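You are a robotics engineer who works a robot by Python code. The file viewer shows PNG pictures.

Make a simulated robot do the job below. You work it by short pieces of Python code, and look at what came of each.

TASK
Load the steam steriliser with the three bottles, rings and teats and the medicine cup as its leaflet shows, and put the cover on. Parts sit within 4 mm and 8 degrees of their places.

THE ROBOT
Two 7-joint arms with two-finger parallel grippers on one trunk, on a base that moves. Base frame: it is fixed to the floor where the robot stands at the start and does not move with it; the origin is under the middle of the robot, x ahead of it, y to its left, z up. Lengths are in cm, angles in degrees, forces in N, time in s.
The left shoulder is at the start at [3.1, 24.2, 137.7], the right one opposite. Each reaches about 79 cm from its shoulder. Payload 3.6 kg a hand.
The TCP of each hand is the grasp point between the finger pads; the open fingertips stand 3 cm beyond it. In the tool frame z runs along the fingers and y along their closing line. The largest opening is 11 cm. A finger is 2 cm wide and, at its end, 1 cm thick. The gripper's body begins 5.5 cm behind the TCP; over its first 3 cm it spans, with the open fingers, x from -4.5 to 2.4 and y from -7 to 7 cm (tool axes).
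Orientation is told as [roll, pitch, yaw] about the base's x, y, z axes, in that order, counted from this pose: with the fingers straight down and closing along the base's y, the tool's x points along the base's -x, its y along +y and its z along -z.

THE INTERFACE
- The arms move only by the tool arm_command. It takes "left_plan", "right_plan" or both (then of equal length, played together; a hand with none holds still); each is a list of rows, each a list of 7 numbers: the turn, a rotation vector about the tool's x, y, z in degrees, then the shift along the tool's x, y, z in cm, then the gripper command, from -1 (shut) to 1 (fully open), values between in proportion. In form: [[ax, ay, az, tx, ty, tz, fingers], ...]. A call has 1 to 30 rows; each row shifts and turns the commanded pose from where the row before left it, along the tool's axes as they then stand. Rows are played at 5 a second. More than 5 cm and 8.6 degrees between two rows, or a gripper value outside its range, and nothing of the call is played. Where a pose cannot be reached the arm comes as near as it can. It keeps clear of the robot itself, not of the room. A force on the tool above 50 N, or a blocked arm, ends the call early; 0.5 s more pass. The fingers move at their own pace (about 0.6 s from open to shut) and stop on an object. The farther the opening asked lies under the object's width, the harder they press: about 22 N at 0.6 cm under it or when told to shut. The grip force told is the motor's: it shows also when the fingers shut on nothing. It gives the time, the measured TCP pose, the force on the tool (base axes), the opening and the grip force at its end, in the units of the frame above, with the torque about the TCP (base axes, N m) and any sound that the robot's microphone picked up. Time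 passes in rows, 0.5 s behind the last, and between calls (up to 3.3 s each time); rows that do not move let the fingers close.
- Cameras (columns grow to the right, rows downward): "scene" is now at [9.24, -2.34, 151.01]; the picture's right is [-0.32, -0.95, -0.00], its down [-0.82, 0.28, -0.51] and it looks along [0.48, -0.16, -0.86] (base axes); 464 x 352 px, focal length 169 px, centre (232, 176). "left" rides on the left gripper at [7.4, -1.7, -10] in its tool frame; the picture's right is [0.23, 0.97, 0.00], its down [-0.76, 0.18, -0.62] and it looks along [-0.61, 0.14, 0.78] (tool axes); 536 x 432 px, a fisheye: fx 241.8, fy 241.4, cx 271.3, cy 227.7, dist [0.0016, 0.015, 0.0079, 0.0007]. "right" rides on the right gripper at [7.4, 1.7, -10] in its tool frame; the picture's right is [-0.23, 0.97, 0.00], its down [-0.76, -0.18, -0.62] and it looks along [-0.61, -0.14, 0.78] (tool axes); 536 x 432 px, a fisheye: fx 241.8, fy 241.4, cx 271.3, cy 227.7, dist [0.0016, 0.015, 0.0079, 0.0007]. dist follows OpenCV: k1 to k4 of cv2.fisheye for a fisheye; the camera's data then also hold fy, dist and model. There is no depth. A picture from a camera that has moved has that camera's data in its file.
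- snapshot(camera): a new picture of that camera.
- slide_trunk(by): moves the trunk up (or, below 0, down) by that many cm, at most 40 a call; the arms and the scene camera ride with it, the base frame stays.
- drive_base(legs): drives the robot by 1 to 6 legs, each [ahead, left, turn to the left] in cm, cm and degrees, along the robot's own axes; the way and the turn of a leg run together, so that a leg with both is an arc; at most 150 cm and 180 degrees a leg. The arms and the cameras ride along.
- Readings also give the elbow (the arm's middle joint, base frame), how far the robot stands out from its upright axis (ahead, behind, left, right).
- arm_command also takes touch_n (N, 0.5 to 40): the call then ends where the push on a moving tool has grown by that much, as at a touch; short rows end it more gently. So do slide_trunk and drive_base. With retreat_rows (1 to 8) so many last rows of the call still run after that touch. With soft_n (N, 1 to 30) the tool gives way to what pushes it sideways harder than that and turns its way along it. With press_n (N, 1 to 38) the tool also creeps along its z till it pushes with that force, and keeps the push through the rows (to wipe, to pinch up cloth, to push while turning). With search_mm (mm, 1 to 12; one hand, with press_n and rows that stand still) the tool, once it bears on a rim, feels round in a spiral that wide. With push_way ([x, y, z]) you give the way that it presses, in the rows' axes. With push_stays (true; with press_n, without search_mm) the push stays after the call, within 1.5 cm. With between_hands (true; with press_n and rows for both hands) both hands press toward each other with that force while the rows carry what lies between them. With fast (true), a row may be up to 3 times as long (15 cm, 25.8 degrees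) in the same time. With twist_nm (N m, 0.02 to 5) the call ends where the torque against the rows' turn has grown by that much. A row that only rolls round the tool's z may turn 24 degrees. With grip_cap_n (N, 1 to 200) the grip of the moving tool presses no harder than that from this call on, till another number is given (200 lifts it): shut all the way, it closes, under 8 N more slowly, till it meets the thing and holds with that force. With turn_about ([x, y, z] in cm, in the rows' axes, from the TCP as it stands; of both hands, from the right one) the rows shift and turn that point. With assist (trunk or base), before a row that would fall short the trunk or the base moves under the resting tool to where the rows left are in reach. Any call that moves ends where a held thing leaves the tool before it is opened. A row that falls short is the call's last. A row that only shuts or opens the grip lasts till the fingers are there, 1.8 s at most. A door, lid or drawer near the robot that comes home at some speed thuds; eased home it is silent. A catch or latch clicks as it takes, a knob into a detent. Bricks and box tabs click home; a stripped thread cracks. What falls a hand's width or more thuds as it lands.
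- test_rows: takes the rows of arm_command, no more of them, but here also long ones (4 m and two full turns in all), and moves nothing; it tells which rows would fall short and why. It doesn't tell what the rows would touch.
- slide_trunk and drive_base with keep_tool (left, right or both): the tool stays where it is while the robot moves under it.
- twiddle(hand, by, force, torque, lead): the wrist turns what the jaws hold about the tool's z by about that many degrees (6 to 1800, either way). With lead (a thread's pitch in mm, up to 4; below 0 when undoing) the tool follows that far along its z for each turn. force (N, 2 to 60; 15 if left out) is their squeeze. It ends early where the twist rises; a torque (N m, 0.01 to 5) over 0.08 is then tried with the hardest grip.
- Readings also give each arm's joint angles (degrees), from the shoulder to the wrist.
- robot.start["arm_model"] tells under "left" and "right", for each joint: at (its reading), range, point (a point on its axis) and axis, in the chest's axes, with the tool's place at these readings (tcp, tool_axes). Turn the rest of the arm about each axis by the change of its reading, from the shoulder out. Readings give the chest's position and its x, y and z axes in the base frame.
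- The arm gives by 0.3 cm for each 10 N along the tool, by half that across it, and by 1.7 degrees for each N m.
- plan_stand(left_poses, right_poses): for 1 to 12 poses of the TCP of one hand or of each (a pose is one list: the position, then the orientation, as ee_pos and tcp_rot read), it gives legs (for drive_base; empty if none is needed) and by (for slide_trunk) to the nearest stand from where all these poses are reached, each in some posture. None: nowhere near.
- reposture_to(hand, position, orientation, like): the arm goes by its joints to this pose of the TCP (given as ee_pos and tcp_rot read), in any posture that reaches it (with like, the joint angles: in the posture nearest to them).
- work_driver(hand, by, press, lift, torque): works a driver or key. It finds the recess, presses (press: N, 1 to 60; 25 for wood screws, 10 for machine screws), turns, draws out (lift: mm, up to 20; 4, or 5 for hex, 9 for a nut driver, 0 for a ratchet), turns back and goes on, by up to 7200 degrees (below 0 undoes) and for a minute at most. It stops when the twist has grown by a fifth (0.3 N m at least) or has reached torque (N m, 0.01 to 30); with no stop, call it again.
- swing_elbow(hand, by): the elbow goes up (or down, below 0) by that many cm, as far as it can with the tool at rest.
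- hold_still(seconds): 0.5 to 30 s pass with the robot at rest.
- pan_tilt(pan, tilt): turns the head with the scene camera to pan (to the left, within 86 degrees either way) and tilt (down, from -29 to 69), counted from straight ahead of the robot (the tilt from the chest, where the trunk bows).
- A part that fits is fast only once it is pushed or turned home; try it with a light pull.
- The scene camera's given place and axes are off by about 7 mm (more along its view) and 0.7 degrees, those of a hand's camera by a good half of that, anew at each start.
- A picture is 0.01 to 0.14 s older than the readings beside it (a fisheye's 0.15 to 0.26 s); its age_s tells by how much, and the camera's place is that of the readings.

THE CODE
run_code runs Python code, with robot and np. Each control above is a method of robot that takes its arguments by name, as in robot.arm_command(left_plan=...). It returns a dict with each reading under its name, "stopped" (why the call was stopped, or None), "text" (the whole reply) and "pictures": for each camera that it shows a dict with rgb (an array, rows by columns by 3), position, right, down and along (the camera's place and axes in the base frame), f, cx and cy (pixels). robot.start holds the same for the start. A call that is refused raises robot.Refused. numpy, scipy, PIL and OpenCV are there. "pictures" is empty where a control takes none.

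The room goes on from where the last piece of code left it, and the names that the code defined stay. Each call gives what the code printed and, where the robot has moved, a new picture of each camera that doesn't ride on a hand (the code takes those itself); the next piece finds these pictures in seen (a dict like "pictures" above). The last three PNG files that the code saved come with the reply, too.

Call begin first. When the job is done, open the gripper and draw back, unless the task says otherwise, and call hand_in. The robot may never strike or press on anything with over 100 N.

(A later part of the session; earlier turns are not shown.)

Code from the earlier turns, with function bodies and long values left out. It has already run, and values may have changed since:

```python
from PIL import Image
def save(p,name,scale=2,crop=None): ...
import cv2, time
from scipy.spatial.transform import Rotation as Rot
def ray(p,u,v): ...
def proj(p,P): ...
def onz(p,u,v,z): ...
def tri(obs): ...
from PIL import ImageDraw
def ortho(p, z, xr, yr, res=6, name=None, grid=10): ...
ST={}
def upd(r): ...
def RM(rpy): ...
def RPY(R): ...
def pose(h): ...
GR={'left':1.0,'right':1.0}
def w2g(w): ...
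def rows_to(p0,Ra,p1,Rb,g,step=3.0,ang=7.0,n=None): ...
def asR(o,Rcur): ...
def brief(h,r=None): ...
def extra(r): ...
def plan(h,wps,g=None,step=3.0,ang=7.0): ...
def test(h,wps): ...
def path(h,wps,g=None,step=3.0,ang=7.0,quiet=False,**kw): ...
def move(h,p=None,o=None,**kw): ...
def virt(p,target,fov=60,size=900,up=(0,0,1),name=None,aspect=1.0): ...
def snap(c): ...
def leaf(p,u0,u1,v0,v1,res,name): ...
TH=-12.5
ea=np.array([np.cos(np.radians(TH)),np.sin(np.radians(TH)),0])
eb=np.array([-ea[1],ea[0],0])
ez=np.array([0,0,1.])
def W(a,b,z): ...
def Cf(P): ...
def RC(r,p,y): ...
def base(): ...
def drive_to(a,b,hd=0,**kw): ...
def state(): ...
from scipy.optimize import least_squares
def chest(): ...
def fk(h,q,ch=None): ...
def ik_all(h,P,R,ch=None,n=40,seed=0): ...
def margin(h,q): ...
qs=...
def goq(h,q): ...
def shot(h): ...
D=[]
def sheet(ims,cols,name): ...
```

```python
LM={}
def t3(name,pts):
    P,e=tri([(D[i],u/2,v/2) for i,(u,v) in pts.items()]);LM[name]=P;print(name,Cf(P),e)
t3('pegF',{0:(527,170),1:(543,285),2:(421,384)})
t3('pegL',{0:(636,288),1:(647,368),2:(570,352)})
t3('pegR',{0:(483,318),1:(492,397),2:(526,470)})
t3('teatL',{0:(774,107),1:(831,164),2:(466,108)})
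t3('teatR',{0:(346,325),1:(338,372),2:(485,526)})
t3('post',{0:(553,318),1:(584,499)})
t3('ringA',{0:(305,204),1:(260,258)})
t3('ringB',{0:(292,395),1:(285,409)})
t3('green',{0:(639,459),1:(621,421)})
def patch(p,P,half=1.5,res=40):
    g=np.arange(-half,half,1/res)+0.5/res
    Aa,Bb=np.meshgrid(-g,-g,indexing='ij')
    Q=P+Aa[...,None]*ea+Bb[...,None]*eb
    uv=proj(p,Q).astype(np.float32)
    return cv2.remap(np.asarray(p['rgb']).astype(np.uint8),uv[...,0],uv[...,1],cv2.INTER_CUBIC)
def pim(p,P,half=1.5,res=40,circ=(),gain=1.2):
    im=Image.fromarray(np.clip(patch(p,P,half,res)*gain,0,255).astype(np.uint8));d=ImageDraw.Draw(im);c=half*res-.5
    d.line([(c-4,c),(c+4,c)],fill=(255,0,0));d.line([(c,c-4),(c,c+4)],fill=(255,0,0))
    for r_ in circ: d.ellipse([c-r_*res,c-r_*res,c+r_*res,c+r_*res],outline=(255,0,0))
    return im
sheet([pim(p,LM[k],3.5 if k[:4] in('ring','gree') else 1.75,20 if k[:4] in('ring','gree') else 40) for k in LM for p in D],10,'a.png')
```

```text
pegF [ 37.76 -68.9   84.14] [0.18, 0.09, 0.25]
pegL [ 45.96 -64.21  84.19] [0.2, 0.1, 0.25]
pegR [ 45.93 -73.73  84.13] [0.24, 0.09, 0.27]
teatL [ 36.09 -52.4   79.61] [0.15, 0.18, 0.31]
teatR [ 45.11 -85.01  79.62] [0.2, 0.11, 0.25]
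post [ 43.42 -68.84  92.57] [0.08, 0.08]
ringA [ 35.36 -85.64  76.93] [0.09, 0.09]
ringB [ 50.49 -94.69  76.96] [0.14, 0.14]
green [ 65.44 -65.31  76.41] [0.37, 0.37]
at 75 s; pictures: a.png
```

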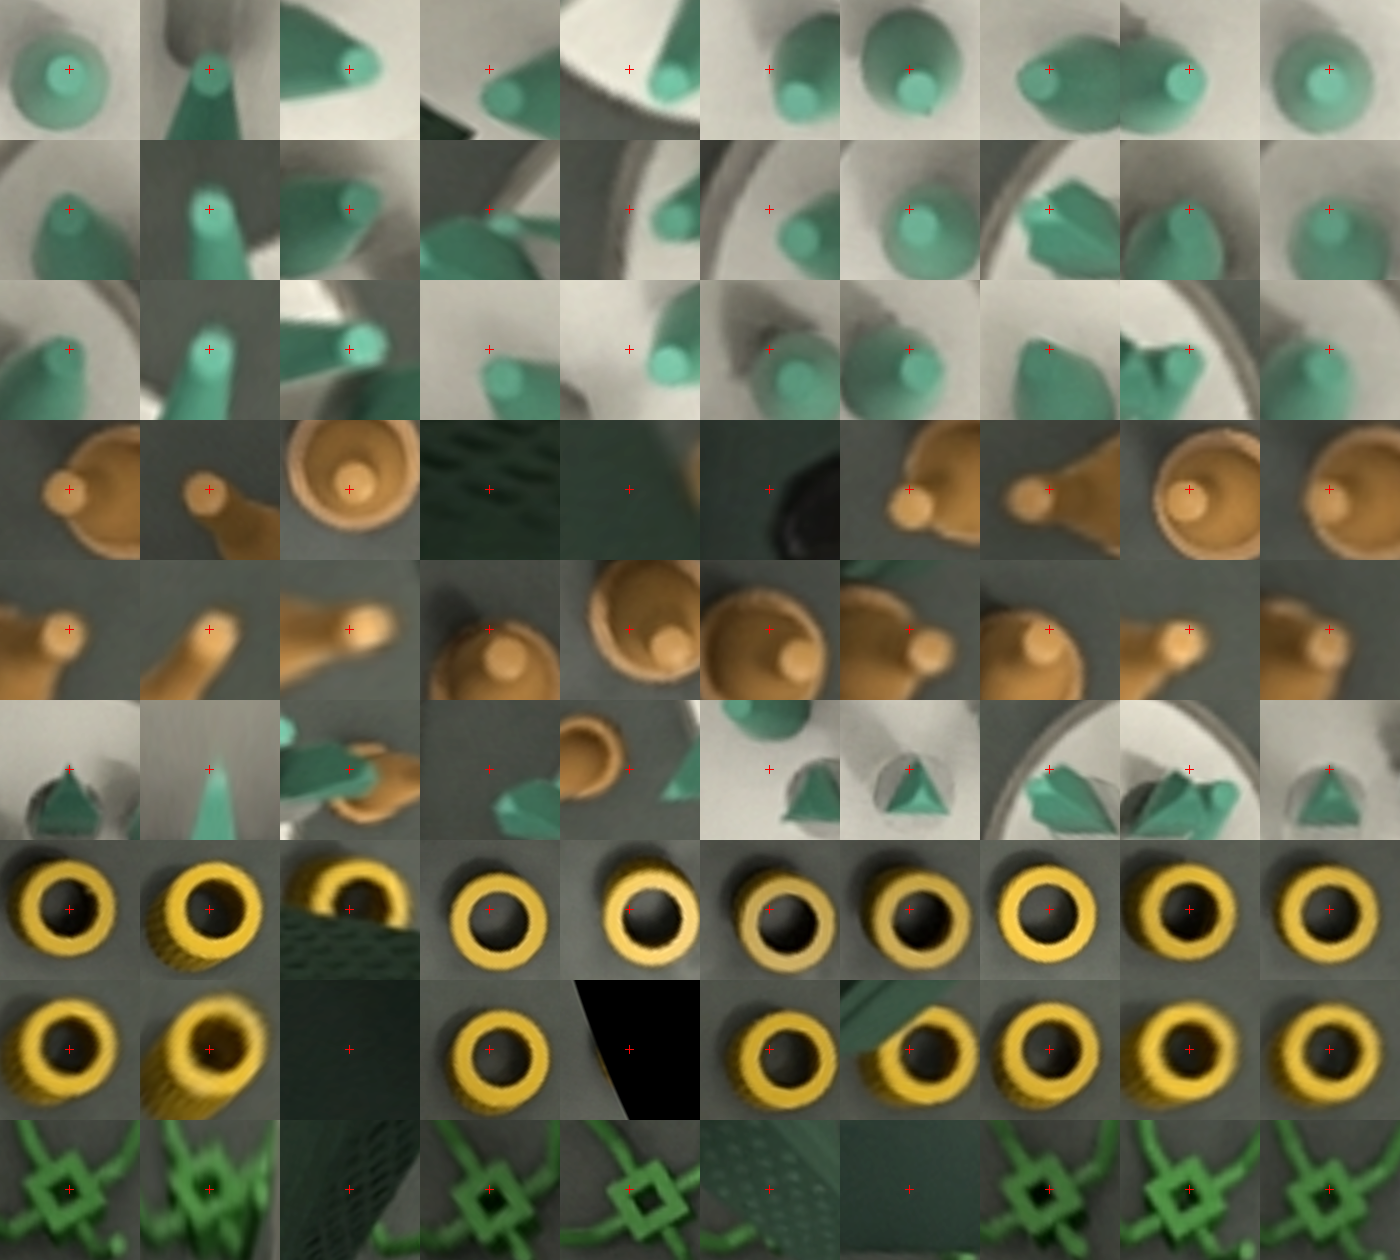

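```python
picks={
'pegF':(0,[(66,76),(210,75),(361,66),(504,98),(670,83),(798,101),(917,91),(1037,82),(1186,81),(1327,85)]),
'pegL':(1,[(68,216),(211,211),(358,204),None,(675,219),(799,236),(917,226),None,None,(1327,225)]),
'pegR':(2,[(65,357),(211,354),(362,346),(503,380),(669,367),(795,381),(921,370),None,None,None]),
'teatL':(3,[(65,493),(205,495),(354,483),None,None,None,(911,508),(1028,499),(1186,500),(1327,502)]),
'teatR':(4,[(63,637),(212,634),(367,627),(505,658),(671,647),(799,661),(929,651),(1043,643),(1183,643),(1327,648)]),
'ringA':(6,[(68,909),(215,909),None,(499,921),(652,917),(787,924),(921,919),(1047,914),(1189,912),(1329,914)]),
'ringB':(7,[(70,1046),None,None,(501,1057),None,(789,1058),(929,1054),(1051,1051),(1190,1050),(1332,1051)]),
'green':(8,[(65,1192),None,None,(491,1202),(647,1200),None,None,(1043,1193),(1186,1195),(1327,1196)])}
OBS=[]
for k,(row,pts) in picks.items():
    res=20 if k[:4] in('ring','gree') else 40
    for i,pt in enumerate(pts):
        if pt is None: continue
        Q=LM[k]-(pt[0]-140*i-69.5)/res*eb-(pt[1]-140*row-69.5)/res*ea
        OBS.append((k,i,proj(D[i],Q)))
def corr(p,x):
    M=np.array([p['right'],p['down'],p['along']],float);q=dict(p)
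    q['position']=np.array(p['position'])+M.T@x[:3]
    M2=Rot.from_rotvec(np.radians(x[3:6])).as_matrix()@M
    q['right'],q['down'],q['along']=M2;return q
def BA(D,OBS,LM,perview=False):
    ks=sorted({o[0] for o in OBS});n=len(D)
    def f(x):
        Dc=[corr(p,x[:6]+(x[6+3*len(ks)+6*i:12+3*len(ks)+6*i] if perview else 0)) for i,p in enumerate(D)]
        r=[(proj(Dc[i],x[6+3*ks.index(k):9+3*ks.index(k)])-uv)/0.3 for k,i,uv in OBS]
        pr=[x[:3]/0.4,x[3:6]/0.5]
        if perview: pr.append(x[6+3*len(ks):]/np.tile([.04,.04,.04,.1,.1,.1],n))
        return np.concatenate(r+pr)
    x0=np.r_[np.zeros(6),np.concatenate([LM[k] for k in ks]),np.zeros(6*n if perview else 0)]
    s=least_squares(f,x0,loss='soft_l1');x=s.x
    cov=np.linalg.inv(s.jac.T@s.jac)
    r=f(x)[:2*len(OBS)].reshape(-1,2)*0.3
    print('cam',x[:6],'+-',np.sqrt(np.diag(cov))[:6],'rms px',np.sqrt((r**2).mean()))
    L={k:x[6+3*j:9+3*j] for j,k in enumerate(ks)}
    for k in ks: print(k,Cf(L[k]))
    if perview: print(x[6+3*len(ks):].reshape(-1,6))
    return x[:6],L
x,L=BA(D,OBS,LM);x,L=BA(D,OBS,LM,True)
```

```text
cam [-0.65  0.44  0.28 -0.15 -0.5   0.74] +- [0.08 0.05 0.11 0.09 0.15 0.13] rms px 0.777629536727708
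green [ 65.09 -65.47  76.78]
pegF [ 37.7  -69.56  84.53]
pegL [ 45.78 -64.84  84.51]
pegR [ 45.8  -74.22  84.55]
ringA [ 35.7  -86.25  77.51]
ringB [ 50.9  -95.01  77.51]
teatL [ 35.81 -53.2   79.98]
teatR [ 45.15 -85.39  80.11]
cam [-0.44  0.41  0.35 -0.16 -0.08  0.33] +- [0.07 0.09 0.2  0.13 0.16 0.19] rms px 0.1643665692312925
green [ 64.85 -65.68  77.06]
pegF [ 37.73 -69.44  84.48]
pegL [ 45.86 -64.79  84.43]
pegR [ 45.77 -74.15  84.51]
ringA [ 35.57 -86.06  77.53]
ringB [ 50.67 -95.    77.55]
teatL [ 36.03 -53.06  79.93]
teatR [ 45.03 -85.31  80.07]
[[-0.02 -0.01 -0.19 -0.11  0.14  0.04]
 [-0.   -0.02  0.02 -0.04 -0.03 -0.01]
 [ 0.03 -0.02 -0.   -0.05 -0.13 -0.04]
 [-0.01  0.03  0.02  0.05  0.03 -0.07]
 [ 0.04  0.04 -0.    0.27 -0.09 -0.02]
 [-0.03  0.   -0.01  0.01  0.13 -0.01]
 [ 0.03 -0.01  0.09  0.01 -0.41 -0.03]
 [-0.01  0.01 -0.08  0.01  0.03  0.17]
 [-0.03 -0.02  0.01 -0.02  0.09  0.08]
 [ 0.    0.01  0.01  0.01 -0.02 -0.  ]]
at 75 s; pictures: none, as the robot has not moved
```

```python
CAL={'right':x.copy(),'left':np.zeros(6)};LM=L
def rest(t=0.6): return upd(robot.hold_still(seconds=t))
def shot(h,wait=0.7):
    if wait: rest(wait)
    p=dict(snap(h));p['tcp'],p['R']=pose(h);p['hand']=h;p['raw']={k:p[k] for k in('position','right','down','along')}
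    return corr(p,CAL[h])
def raw(p):
    q=dict(p);q.update(p['raw']);return q
def extr(p):
    p=raw(p) if 'raw' in p else p
    return p['R'].T@(p['position']-p['tcp']),p['R'].T@p['along']
for p in D: print(*extr(p),p['age_s'])
E=[]
for (a,b,z,r_,p_,y_) in [(45,-69,112,0,0,0),(44,-66,102,-20,0,0),(44,-76,100,25,0,0),(47,-69,99,0,20,0),(46,-72,99,0,20,90),(50,-76,99,0,0,120),(43,-78,98,0,0,60),(45,-72,98,0,0,0),(36,-72,98,0,-25,0),(43,-66,98,0,0,-60),(45,-70,108,0,10,-30)]:
    wp=[(W(a,b,z),RC(r_,p_,y_))]
    path('right',wp,quiet=True)
    E.append(shot('right'))
ks=[k for k in LM]
sheet([pim(p,LM[k],3.5 if k[:4] in('ring','gree') else 1.75,20 if k[:4] in('ring','gree') else 40) for k in ks for p in E],len(E),'a.png');print(ks)
```

```text
[ 7.28  1.72 -9.84] [-0.61 -0.14  0.78] 0.168
[  7.41   1.76 -10.11] [-0.61 -0.14  0.78] 0.18
[  7.4    1.61 -10.09] [-0.61 -0.14  0.78] 0.167
[ 7.31  1.77 -9.93] [-0.61 -0.14  0.78] 0.185
[ 7.48  1.48 -9.96] [-0.61 -0.14  0.78] 0.177
[  7.34   1.66 -10.  ] [-0.61 -0.14  0.78] 0.171
[  7.3    1.75 -10.06] [-0.61 -0.14  0.78] 0.193
[  7.38   1.78 -10.  ] [-0.61 -0.14  0.78] 0.171
[  7.37   1.74 -10.06] [-0.61 -0.14  0.78] 0.164
[ 7.36  1.67 -9.79] [-0.61 -0.14  0.78] 0.193
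   >> right joints allow a turn about the tool's z of: [100.0, -270.0]
   >> right joints allow a turn about the tool's z of: [80.0, -260.0]
   >> right joints allow a turn about the tool's z of: [150.0, -210.0]
   >> right joints allow a turn about the tool's z of: [130.0, -220.0]
   >> right joints allow a turn about the tool's z of: [180.0, -150.0]
   >> right joints allow a turn about the tool's z of: [250.0, -90.0]
   >> right joints allow a turn about the tool's z of: [180.0, -160.0]
   >> right joints allow a turn about the tool's z of: [110.0, -230.0]
   >> right joints allow a turn about the tool's z of: [150.0, -280.0]
   >> right joints allow a turn about the tool's z of: [40.0, -300.0]
   >> right joints allow a turn about the tool's z of: [80.0, -290.0]
['green', 'pegF', 'pegL', 'pegR', 'ringA', 'ringB', 'teatL', 'teatR']
at 102 s; pictures: scene, a.png
```

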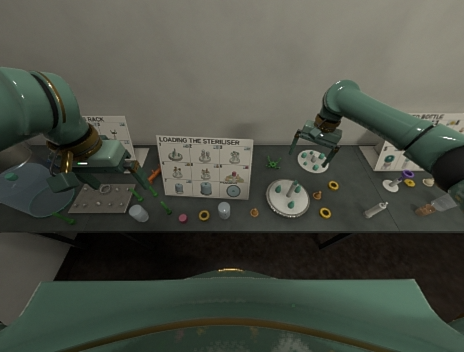

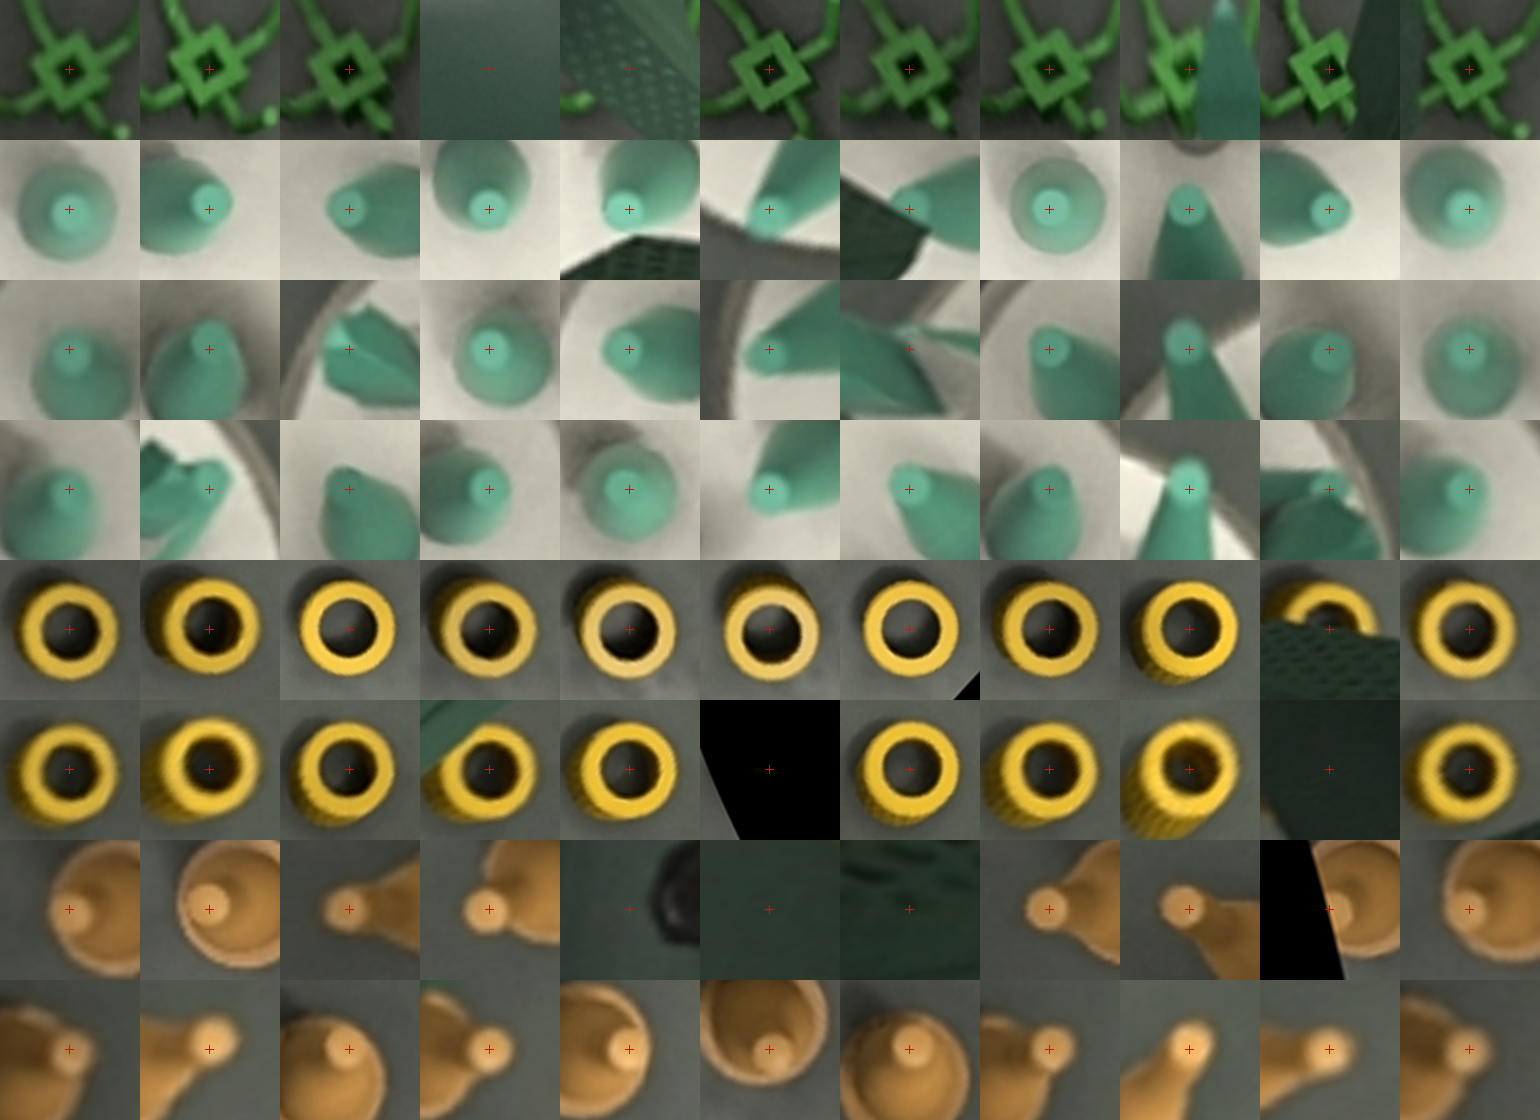

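```python
N=None
picks={
'green':(0,[(70,72),(211,66),(348,70),N,N,(772,71),(910,68),(1049,69),N,N,(1470,70)]),
'pegF':(1,[(71,214),(211,203),(347,209),(489,209),(623,211),(767,217),(910,207),(1050,209),(1187,205),(1330,211),(1467,211)]),
'pegL':(2,[(71,354),(211,342),N,(489,349),(623,351),(766,355),N,(1049,347),(1185,342),(1332,351),(1467,349)]),
'pegR':(3,[(72,494),N,N,(490,489),(627,491),(770,493),(910,485),(1052,487),(1190,482),N,N]),
'ringA':(4,[(70,632),(212,626),(347,629),(490,629),(629,631),(772,633),(911,627),(1051,629),(1191,628),N,(1469,630)]),
'ringB':(5,[(71,772),(212,765),(347,770),(490,770),(629,770),N,(911,768),(1051,769),N,N,(1469,771)]),
'teatL':(6,[(71,914),(207,903),(346,909),(487,912),N,N,N,(1047,909),(1183,906),N,(1465,909)]),
'teatR':(7,[(71,1054),(213,1042),(346,1046),(491,1050),(628,1050),(772,1054),(912,1046),(1052,1048),(1193,1045),(1331,1051),(1468,1051)])}
OBS=[]
for k,(row,pts) in picks.items():
    res=20 if k[:4] in('ring','gree') else 40
    for i,pt in enumerate(pts):
        if pt is None: continue
        Q=LM[k]-(pt[0]-140*i-69.5)/res*eb-(pt[1]-140*row-69.5)/res*ea
        OBS.append((k,i,proj(E[i],Q)))
Er=[raw(p) for p in E]
x,L=BA(Er,OBS,LM);x,L=BA(Er,OBS,LM,True)
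for p in E: print(*extr(p))
```

```text
cam [-0.43  0.21  0.21  0.22 -0.06  0.46] +- [0.05 0.05 0.08 0.08 0.09 0.11] rms px 0.44478584737488147
green [ 64.81 -65.71  77.22]
pegF [ 37.68 -69.43  84.55]
pegL [ 45.78 -64.77  84.59]
pegR [ 45.73 -74.19  84.62]
ringA [ 35.58 -86.11  77.63]
ringB [ 50.67 -94.99  77.74]
teatL [ 35.98 -53.08  80.  ]
teatR [ 45.03 -85.36  80.17]
cam [-0.36  0.34  0.29 -0.03  0.12  0.2 ] +- [0.06 0.07 0.15 0.11 0.14 0.18] rms px 0.13762345195966585
green [ 64.87 -65.76  77.1 ]
pegF [ 37.72 -69.37  84.58]
pegL [ 45.85 -64.77  84.61]
pegR [ 45.74 -74.15  84.63]
ringA [ 35.51 -86.02  77.64]
ringB [ 50.55 -95.01  77.66]
teatL [ 36.09 -53.    80.04]
teatR [ 44.96 -85.31  80.17]
[[ 0.02  0.03  0.    0.09 -0.06 -0.04]
 [-0.01 -0.04 -0.02 -0.19  0.01  0.02]
 [-0.    0.03 -0.06  0.04  0.05  0.02]
 [-0.01  0.   -0.   -0.   -0.01 -0.04]
 [-0.01 -0.03  0.01 -0.07  0.03 -0.02]
 [-0.02  0.01  0.04  0.06  0.1   0.06]
 [ 0.05  0.02 -0.01 -0.02 -0.07 -0.09]
 [ 0.01 -0.01  0.   -0.02  0.01 -0.02]
 [-0.02 -0.02  0.03 -0.01  0.01  0.04]
 [ 0.01  0.01 -0.01  0.01 -0.04  0.  ]
 [-0.01  0.    0.01  0.03 -0.02  0.06]]
[ 7.42  1.66 -9.96] [-0.61 -0.14  0.78]
[  7.2    1.85 -10.06] [-0.61 -0.14  0.78]
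[ 7.29  1.76 -9.84] [-0.61 -0.14  0.78]
[  7.3    1.78 -10.02] [-0.61 -0.14  0.78]
[  7.24   1.62 -10.08] [-0.61 -0.14  0.78]
[ 7.3   1.69 -9.99] [-0.61 -0.14  0.78]
[  7.37   1.7  -10.04] [-0.61 -0.15  0.78]
[  7.32   1.63 -10.15] [-0.61 -0.14  0.78]
[ 7.5   1.71 -9.92] [-0.61 -0.14  0.78]
[ 7.46  1.66 -9.89] [-0.61 -0.14  0.78]
[ 7.38  1.64 -9.9 ] [-0.61 -0.14  0.78]
at 102 s; pictures: none, as the robot has not moved
```

```python
def axesM(p): return np.array([p['right'],p['down'],p['along']],float)
ex_t=np.mean([p['R'].T@(p['position']-p['tcp']) for p in Er+D],0)
ex_R=Rot.from_matrix([axesM(p)@p['R'] for p in Er+D]).mean().as_matrix();print(ex_t,ex_R)
print(np.std([np.degrees(Rot.from_matrix(axesM(p)@p['R']@ex_R.T).as_rotvec()) for p in Er],0))
def blend(p,w,ex=None):
    et,eR=ex if ex else (ex_t,ex_R)
    q=dict(p);q['position']=(1-w)*np.array(p['position'])+w*(p['tcp']+p['R']@et)
    M=Rot.from_matrix([axesM(p),eR@p['R'].T]).mean(weights=[1-w,w]).as_matrix();q['right'],q['down'],q['along']=M;return q
for w in(0,.5,1):
    print(w);x,L=BA([blend(p,w) for p in Er],OBS,LM)
move('right',W(45,-70,108),RC(0,0,0))
ps=[]
for i in range(10):
    r=upd(robot.arm_command(right_plan=[[0,0,0,0,2*(-1)**i,0,1]]+[[0,0,0,0,0,0,1]]*3));ps.append(np.r_[Cf(ST['right_ee_pos']),ST['right_tcp_rot']])
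print(np.array(ps))
```

```text
[ 7.35  1.7  -9.99] [[-0.23  0.97 -0.  ]
 [-0.76 -0.18 -0.62]
 [-0.61 -0.14  0.78]]
[0.05 0.09 0.06]
0
cam [-0.43  0.21  0.21  0.22 -0.06  0.47] +- [0.05 0.05 0.08 0.08 0.09 0.11] rms px 0.44329141644050407
green [ 64.81 -65.71  77.22]
pegF [ 37.67 -69.43  84.55]
pegL [ 45.78 -64.77  84.59]
pegR [ 45.73 -74.19  84.62]
ringA [ 35.58 -86.11  77.62]
ringB [ 50.67 -95.    77.74]
teatL [ 35.98 -53.08  80.  ]
teatR [ 45.03 -85.37  80.17]
0.5
cam [-0.46  0.33  0.24  0.07 -0.06  0.42] +- [0.05 0.05 0.08 0.07 0.1  0.11] rms px 0.3569577085327959
green [ 64.78 -65.75  77.26]
pegF [ 37.71 -69.49  84.69]
pegL [ 45.78 -64.85  84.75]
pegR [ 45.74 -74.21  84.71]
ringA [ 35.61 -86.08  77.8 ]
ringB [ 50.63 -94.95  77.84]
teatL [ 36.02 -53.2   80.19]
teatR [ 45.02 -85.35  80.31]
1
cam [-0.46  0.43  0.32 -0.08 -0.    0.31] +- [0.06 0.05 0.08 0.08 0.12 0.11] rms px 0.43350068996706725
green [ 64.79 -65.8   77.2 ]
pegF [ 37.75 -69.52  84.82]
pegL [ 45.78 -64.93  84.9 ]
pegR [ 45.73 -74.22  84.78]
ringA [ 35.61 -86.04  77.95]
ringB [ 50.53 -94.85  77.97]
teatL [ 36.09 -53.33  80.42]
teatR [ 44.99 -85.32  80.43]
   >> right joints allow a turn about the tool's z of: [100.0, -250.0]
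right t 103.6 pos [ 28.64 -78.25 108.04] rot [ -0.1   0.  -12.3] F [0.6, 0.2, 0.5] T [0.0, -0.01, 0.02] w 11.0 gf 0.0 stop None
[[ 44.94 -68.2  107.96  -0.1    0.1  -12.4 ]
 [ 44.9  -70.27 107.93   0.     0.   -12.5 ]
 [ 44.82 -68.2  107.96   0.     0.   -12.5 ]
 [ 45.07 -70.2  108.05   0.     0.   -12.5 ]
 [ 44.8  -68.16 108.08   0.     0.   -12.5 ]
 [ 44.8  -70.21 107.91   0.     0.   -12.5 ]
 [ 45.03 -68.14 107.92   0.     0.   -12.5 ]
 [ 44.86 -70.2  107.91   0.     0.   -12.5 ]
 [ 45.   -68.12 107.89   0.     0.   -12.5 ]
 [ 44.96 -70.23 107.8    0.     0.   -12.5 ]]
at 113 s; pictures: scene
```

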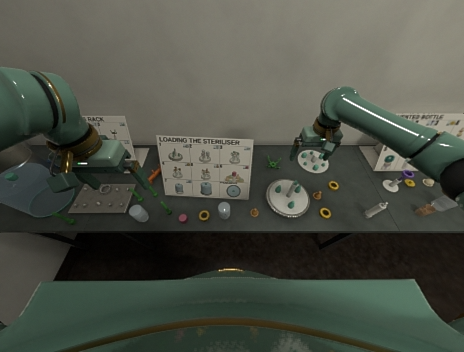

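```python
x,L=BA([blend(p,.5) for p in Er],OBS,LM,True);LM=L;CAL['right']=x.copy()
EX={'right':(ex_t,ex_R)}
EST={}
def reset(h): EST[h]=[np.array(ST[h+'_ee_pos'],float),RM(ST[h+'_tcp_rot']),1]
def pose(h):
    if h not in EST: reset(h)
    return EST[h][0].copy(),EST[h][1].copy()
def fuse(h,p,R):
    m=np.array(ST[h+'_ee_pos'],float);Rm=RM(ST[h+'_tcp_rot']);n=EST[h][2]
    if np.linalg.norm(m-p)>0.4 or np.degrees(Rot.from_matrix(R.T@Rm).magnitude())>0.8: reset(h);return
    K=max(1/(n+1),0.2)
    EST[h]=[p+K*(m-p),Rot.from_matrix([R,Rm]).mean(weights=[1-K,K]).as_matrix(),n+1]
def extra(r):
    known=('t:','left_','right_','trunk travel','robot x','stands out','chest ','head pan','right joints allow','left joints allow')
    ls=[x for x in r['text'].split('\n') if not x.startswith(known)]
    if ls: print('   >>',' | '.join(ls))
def brief(h):
    print(h,'t',ST['t'],'C',Cf(ST[h+'_ee_pos']),'est',Cf(pose(h)[0]),'rot',np.array(ST[h+'_tcp_rot'])-[0,0,TH],'F',np.round(Cf(ST[h+'_ft_force']),1),'T',ST[h+'_ft_torque'],'w',ST[h+'_width'],'gf',ST[h+'_gripper_force'],'stop',ST['stopped'])
def path(h,wps,g=None,step=3.0,ang=7.0,quiet=False,settle=2,**kw):
    if g is not None: GR[h]=g
    p,R=pose(h)
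    for q,o in wps: p=p if q is None else np.array(q,float);R=asR(o,R)
    rows=plan(h,wps,GR[h],step,ang)+[[0,0,0,0,0,0,float(GR[h])]]*settle
    for i in range(0,len(rows),30):
        r=upd(robot.arm_command(**{h+'_plan':rows[i:i+30]},**kw))
        extra(r)
        if r['stopped'] or 'out of reach' in r['text']: break
    if r['stopped'] or 'out of reach' in r['text']: reset(h)
    else: fuse(h,p,R)
    if not quiet: brief(h)
    return r
def shot(h,wait=0.5):
    if wait: rest(wait)
    p=dict(snap(h));p['tcp'],p['R']=pose(h);p['hand']=h
    if h in EX: p=blend(p,0.7,EX[h])
    p['raw']={k:p[k] for k in('position','right','down','along')}
    return corr(p,CAL[h])
_d=drive_to
def drive_to(a,b,hd=0,**kw):
    r=_d(a,b,hd,**kw);rest(0.5);reset('left');reset('right');return r
def overlay(p,polys,name=None,scale=2,crop=None,gain=1.0):
    im=Image.fromarray(np.clip(p['rgb']*float(gain),0,255).astype(np.uint8));x0,y0=(crop[:2] if crop else (0,0))
    if crop: im=im.crop(crop)
    im=im.resize((int(im.width*scale),int(im.height*scale)),Image.BICUBIC);d=ImageDraw.Draw(im)
    for P in polys:
        uv=(proj(p,np.atleast_2d(P))-[x0,y0]+.5)*scale-.5
        if len(uv)==1: u,v=uv[0];d.line([(u-4,v),(u+4,v)],fill=(255,0,0));d.line([(u,v-4),(u,v+4)],fill=(255,0,0))
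        else: d.line([tuple(t) for t in uv],fill=(255,0,0))
    if name: im.save(name)
    return im
def circ(P,r,n=48,R=None):
    t=np.linspace(0,2*np.pi,n+1);u,v=(ea,eb) if R is None else (R[:,0],R[:,1])
    return np.array(P)+r*(np.cos(t)[:,None]*u+np.sin(t)[:,None]*v)
def fingers(p,w):
    return [p['tcp']+np.array([[-1,s*w/2,-3],[-1,s*w/2,3],[1,s*w/2,3],[1,s*w/2,-3]])@p['R'].T for s in(1,-1)]
move('right',W(43,-69.4,101),RC(0,0,0))
p=shot('right');overlay(p,fingers(p,11),'a.png',3,(60,20,480,320),1.5)
move('right',g=w2g(4));p=shot('right');overlay(p,fingers(p,ST['right_width']),'b.png',3,(60,20,480,320),1.5);
```

```text
cam [-0.39  0.43  0.17 -0.11  0.12  0.23] +- [0.06 0.07 0.15 0.11 0.14 0.18] rms px 0.1373334957430202
green [ 64.87 -65.78  77.15]
pegF [ 37.69 -69.42  84.67]
pegL [ 45.83 -64.8   84.69]
pegR [ 45.73 -74.2   84.7 ]
ringA [ 35.48 -86.11  77.7 ]
ringB [ 50.55 -95.11  77.72]
teatL [ 36.04 -53.02  80.12]
teatR [ 44.95 -85.38  80.24]
[[ 0.02  0.03  0.01  0.1  -0.03 -0.06]
 [ 0.01 -0.02 -0.01 -0.09 -0.03  0.01]
 [ 0.01  0.03 -0.02  0.03  0.02  0.01]
 [ 0.01 -0.   -0.   -0.01 -0.04 -0.06]
 [-0.02 -0.02  0.01 -0.05  0.05 -0.02]
 [-0.01  0.    0.05  0.06  0.05  0.03]
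 [ 0.03  0.02 -0.03 -0.02 -0.01 -0.09]
 [-0.01  0.02 -0.02  0.    0.03  0.02]
 [-0.03 -0.06  0.03 -0.04  0.01  0.05]
 [ 0.01 -0.01 -0.   -0.02 -0.03  0.01]
 [-0.02  0.    0.02  0.04  0.01  0.1 ]]
right t 114.4 C [ 42.98 -69.37 101.11] est [ 42.99 -69.39 101.06] rot [0. 0. 0.] F [-0.7 -0.4  0.1] T [0.02, -0.02, 0.01] w 11.0 gf 0.1 stop None
right t 116.3 C [ 42.96 -69.38 101.15] est [ 42.98 -69.38 101.09] rot [0. 0. 0.] F [-0.4  0.2 -0.5] T [0.03, -0.01, 0.0] w 4.03 gf 0.0 stop None
at 117 s; pictures: scene, a.png, b.png
```

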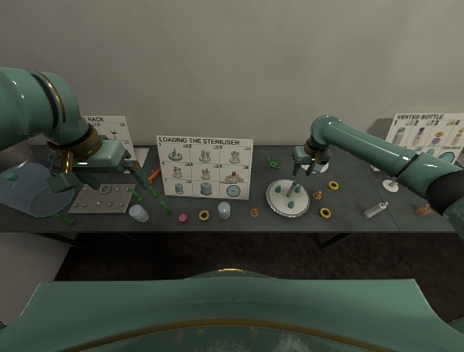

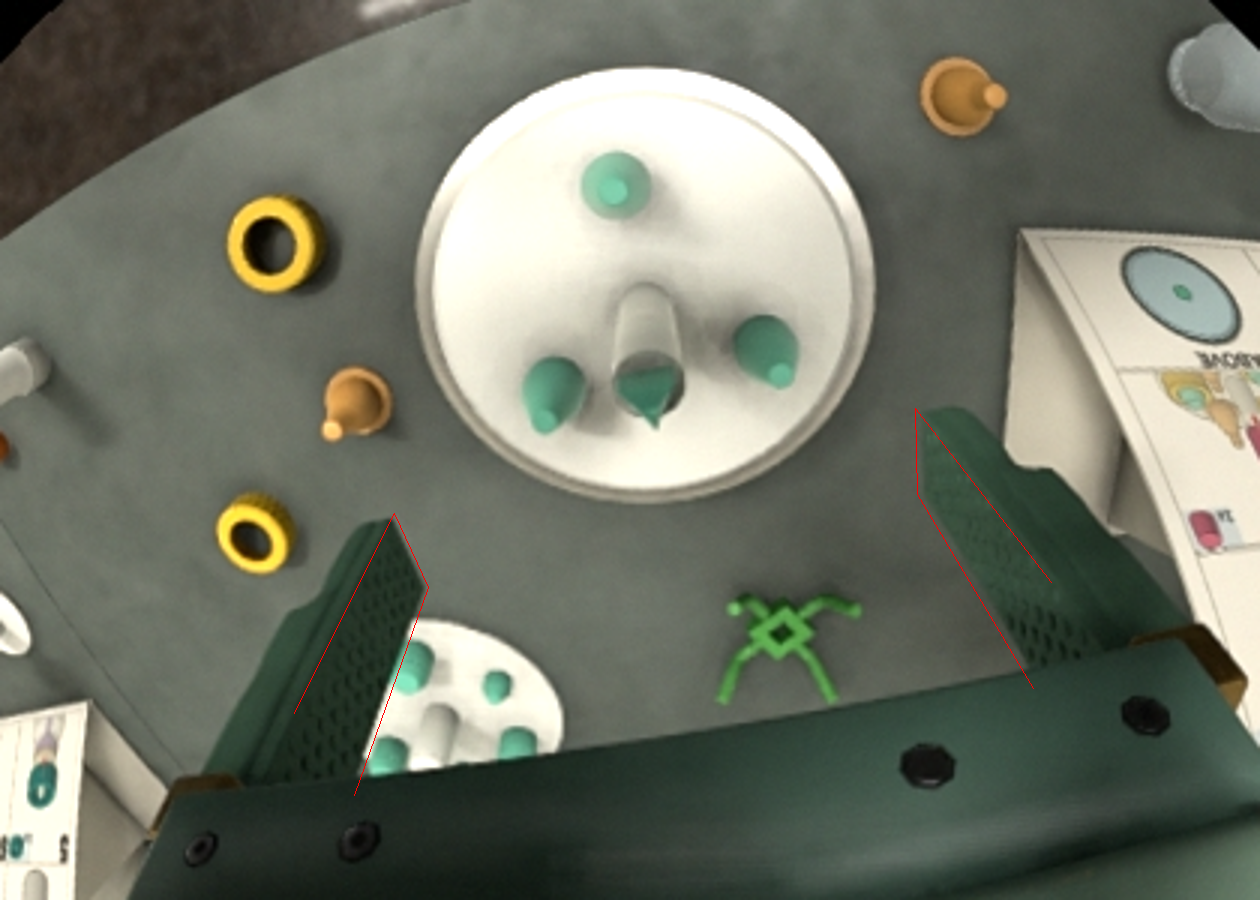

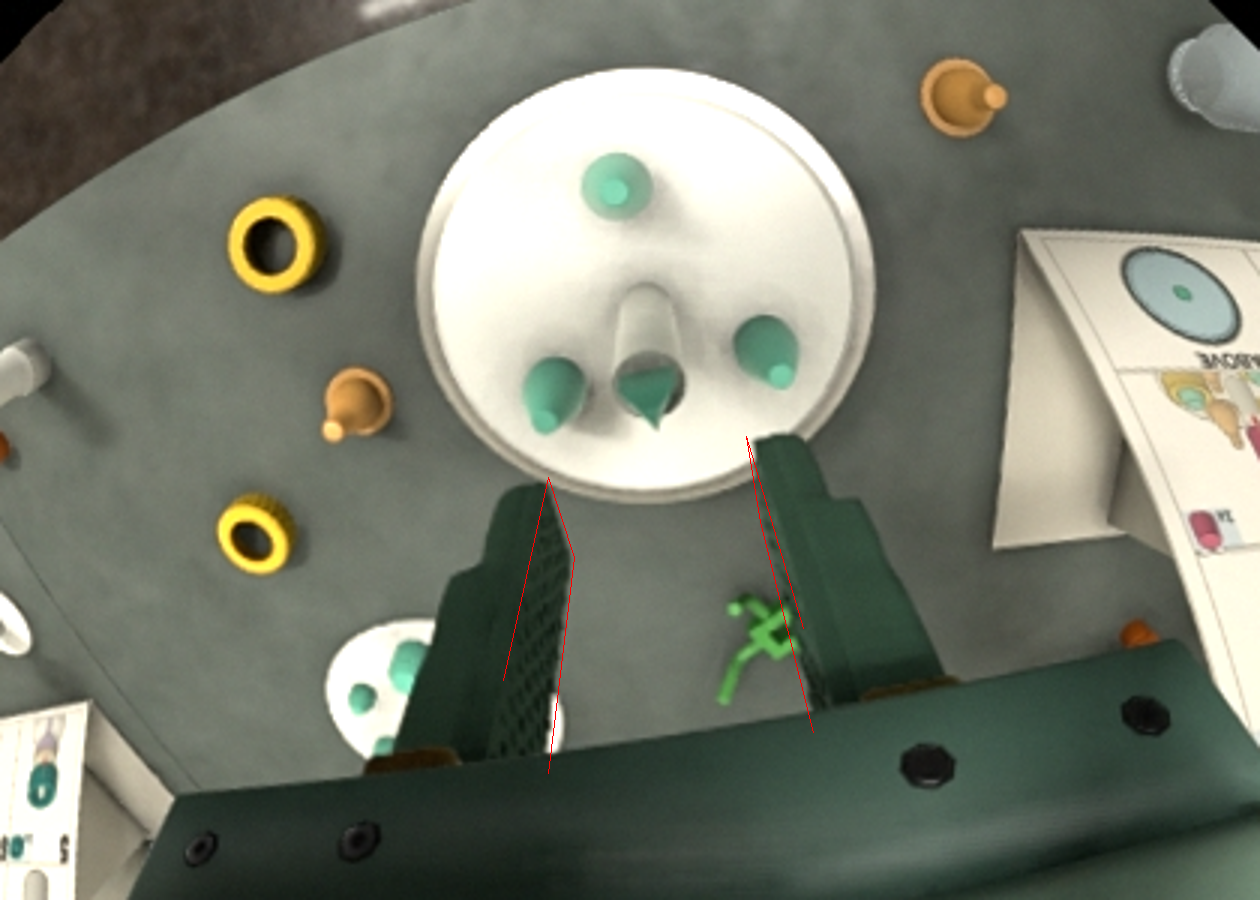

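```python
CEN=np.mean([LM[k] for k in('pegF','pegL','pegR')],0);print(Cf(CEN))
def side(p,P,z0,z1,half,res,name=None,gain=1.3,flip=False):
    P=np.array(P,float);d=P-p['position'];d[2]=0;d/=np.linalg.norm(d);rr=np.cross(d,ez)
    U,Z=np.meshgrid(np.arange(-half,half,1/res)+.5/res,np.arange(z1,z0,-1/res)-.5/res)
    Q=np.array([P[0],P[1],0])+U[...,None]*rr+Z[...,None]*ez
    uv=proj(p,Q).astype(np.float32)
    img=cv2.remap(np.asarray(p['rgb']).astype(np.uint8),uv[...,0],uv[...,1],cv2.INTER_CUBIC)
    im=Image.fromarray(np.clip(img*float(gain),0,255).astype(np.uint8));dd=ImageDraw.Draw(im)
    for z in range(int(np.ceil(z0)),int(z1)+1):
        v=(z1-z)*res;dd.line([(0,v),(12,v)],fill=(255,0,0));dd.text((14,v-5),str(z),fill=(255,0,0));dd.line([(half*res-3,v),(half*res+3,v)],fill=(255,0,0))
    for u in range(-int(half),int(half)+1):
        dd.line([((u+half)*res,0),((u+half)*res,10)],fill=(255,0,0));dd.text(((u+half)*res-4,12),str(u),fill=(255,0,0))
    if name: im.save(name)
    return im
move('right',g=1)
wp=[(W(32,-72,98),RC(0,-30,0)),(W(27,-76,88),RC(0,-55,20))]
test('right',wp)
```

```text
[ 43.08 -69.47  84.69]
right t 118.0 C [ 43.03 -69.37 101.16] est [ 43.   -69.38 101.11] rot [0.  0.1 0. ] F [ 0.1  1.1 -0.4] T [-0.01, 0.0, 0.01] w 11.01 gf 0.1 stop None
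   >> every row is in reach
at 118 s; pictures: scene
```

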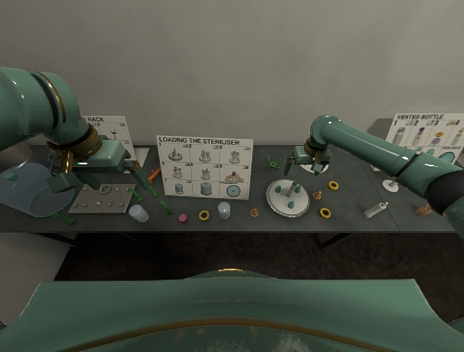

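```python
path('right',wp)
F1=shot('right');save(F1,'a.png',2)
side(F1,CEN,74,95,12,50,'b.png')
sheet([side(F1,LM[k],75,86,4,60) for k in('pegF','teatL','ringA')],3,'c.png')
```

```text
right t 120.7 C [ 26.97 -75.85  88.12] est [ 26.99 -75.97  88.02] rot [ -0.1 -54.7  20.2] F [-0.3 -0.4  0.7] T [-0.01, -0.01, -0.01] w 11.01 gf 0.1 stop None
at 121 s; pictures: scene, a.png, b.png, c.png
```

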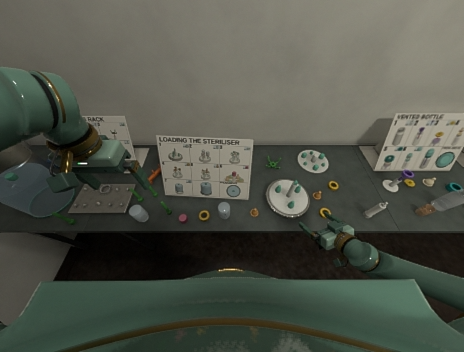

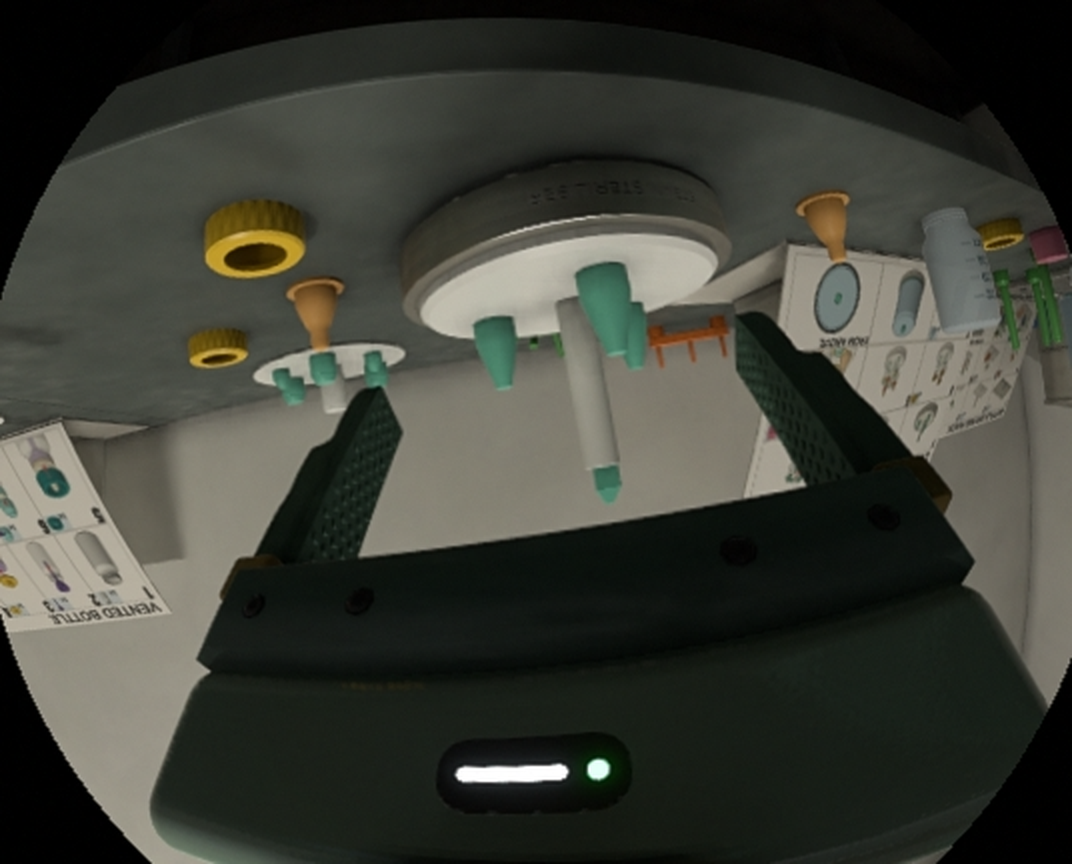

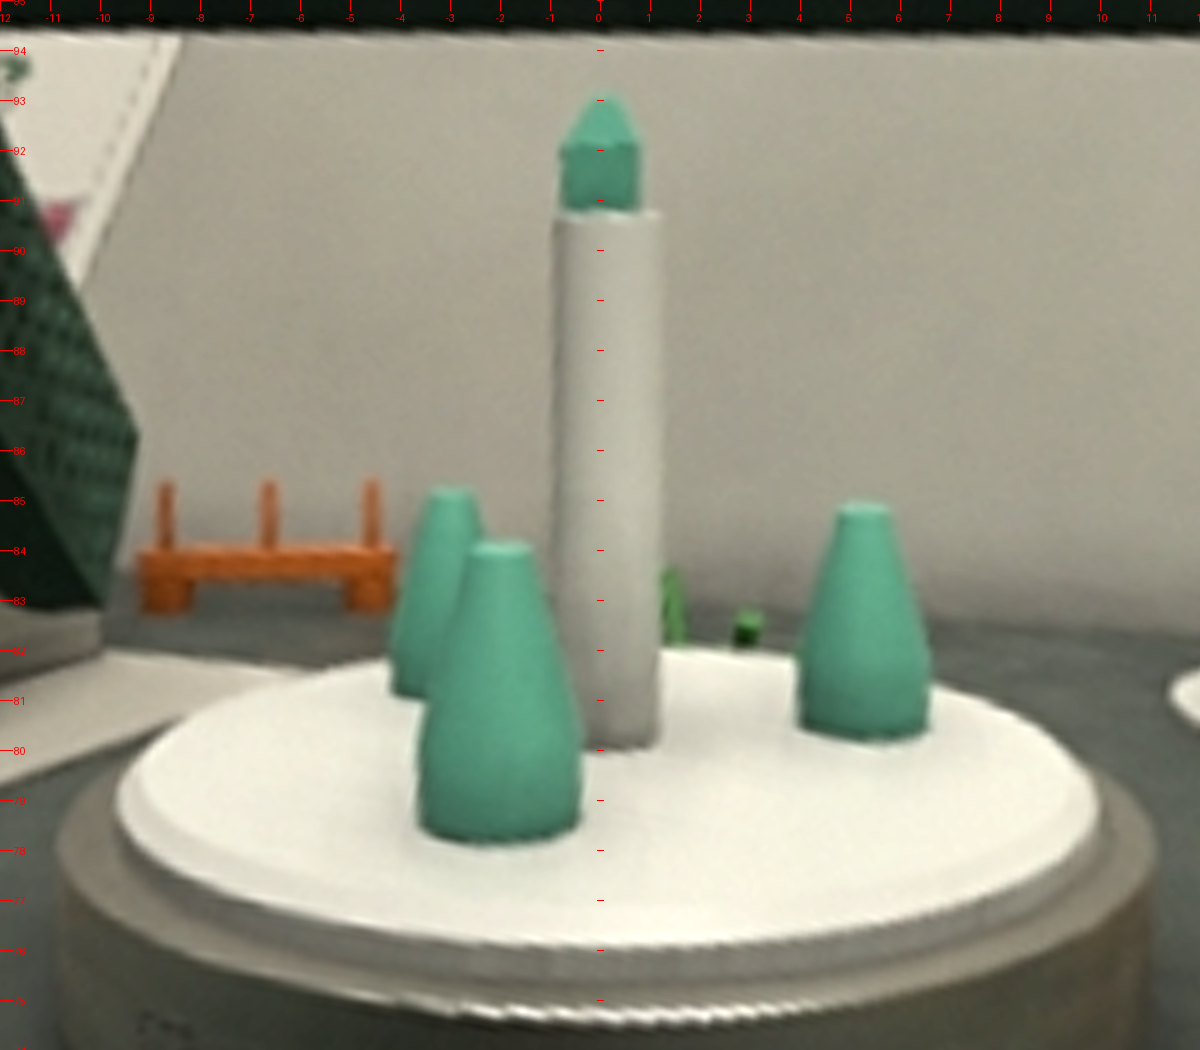

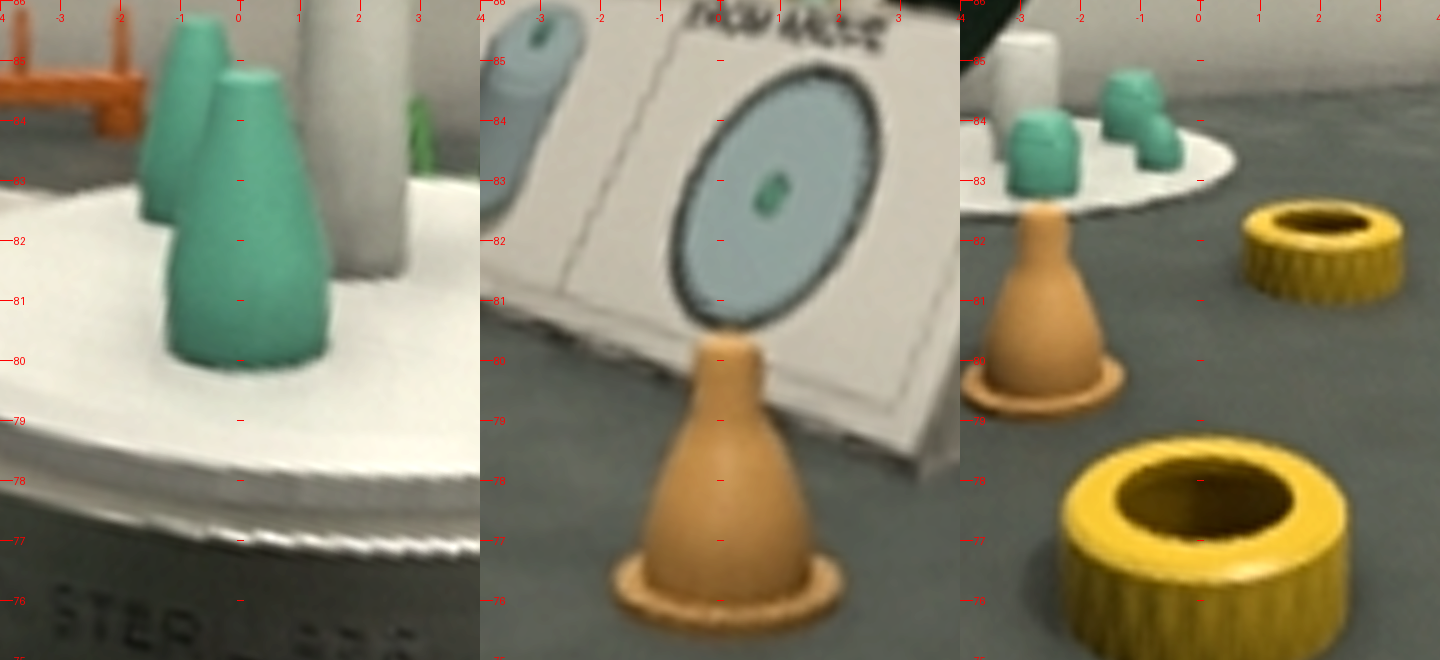

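```python
path('right',[(W(28,-74,102),RC(0,-30,10)),(W(32,-68,118),RC(0,0,0))])
move('left',W(26,-16,128),RC(0,0,0))
drive_to(-5,-22)
def trunk(by,**kw):
    r=upd(robot.slide_trunk(by=by,**kw));extra(r);rest(.5);reset('left');reset('right');state();return r
trunk(-12)
```

```text
right t 124.1 C [ 32.11 -68.03 117.99] est [ 32.02 -68.01 118.  ] rot [-0.1  0.2  0. ] F [ 0.1  0.4 -0.7] T [0.03, 0.03, 0.03] w 11.01 gf 0.1 stop None
left t 125.2 C [ 26.04 -15.95 127.91] est [ 26.02 -15.98 127.95] rot [ 0.1 -0.2  0.3] F [ 0.5 -0.9 -0.4] T [0.03, -0.01, 0.02] w 11.04 gf 0.0 stop None
base [ -5.02 -22.55  -0.3 ] stop None out [43.4, 30.8, 57.5, 56.3]
left C [ 26.79   3.68 115.85] rot [ 0.  -0.2 -0.7] elbow [ 14.75  29.18 130.13] q [112.0, 66.9, -87.1, 135.1, 149.3, -121.4, 110.8] w 11.04
right C [ 32.5  -48.35 106.11] rot [ 0.   0.1 -0.5] elbow [ 17.2  -72.63 124.42] q [90.5, 61.9, -85.4, 125.7, 125.1, -112.0, 100.7] w 11.01
base [ -5.02 -22.55  -0.3 ] chest [ -2.04 -22.43 125.84] trunk [-37.0, 39.3] out [43.4, 30.8, 57.9, 56.7]
at 131 s; pictures: scene
```

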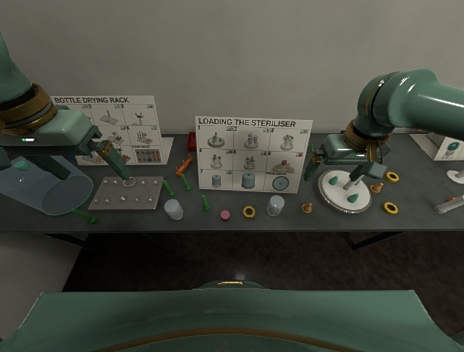

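```python
G=[]
for (a,b,z,r_,p_,y_) in [(38,-44,100,0,0,0),(34,-40,93,0,0,50),(27,-46,90,0,-45,40)]:
    wp=[(W(a,b,z),RC(r_,p_,y_))]
    if 'every row' not in test('right',wp)['text']: continue
    path('right',wp);G.append(shot('right'))
for i,p in enumerate(G): overlay(p,[LM[k] for k in LM],'abc'[i]+'.png',2.5,(0,0,536,320),1.3)
```

```text
>> every row is in reach
right t 132.4 C [ 37.93 -44.01  99.86] est [ 37.96 -44.01  99.93] rot [-0.1  0.  -0.1] F [-0.6 -0.3  0.2] T [0.02, 0.01, 0.03] w 11.01 gf 0.0 stop None
   >> every row is in reach
right t 134.9 C [ 33.97 -39.9   92.98] est [ 33.99 -39.97  92.99] rot [ 0.2  0.1 50. ] F [-0.9  0.6 -0.2] T [0.02, 0.0, 0.01] w 11.01 gf 0.1 stop None
   >> every row is in reach
right t 137.4 C [ 26.96 -45.99  89.96] est [ 26.99 -46.    89.99] rot [ -0.1 -44.9  39.8] F [-0.  -0.8  0.1] T [0.01, 0.01, -0.02] w 11.01 gf 0.1 stop None
at 138 s; pictures: scene, a.png, b.png, c.png
```

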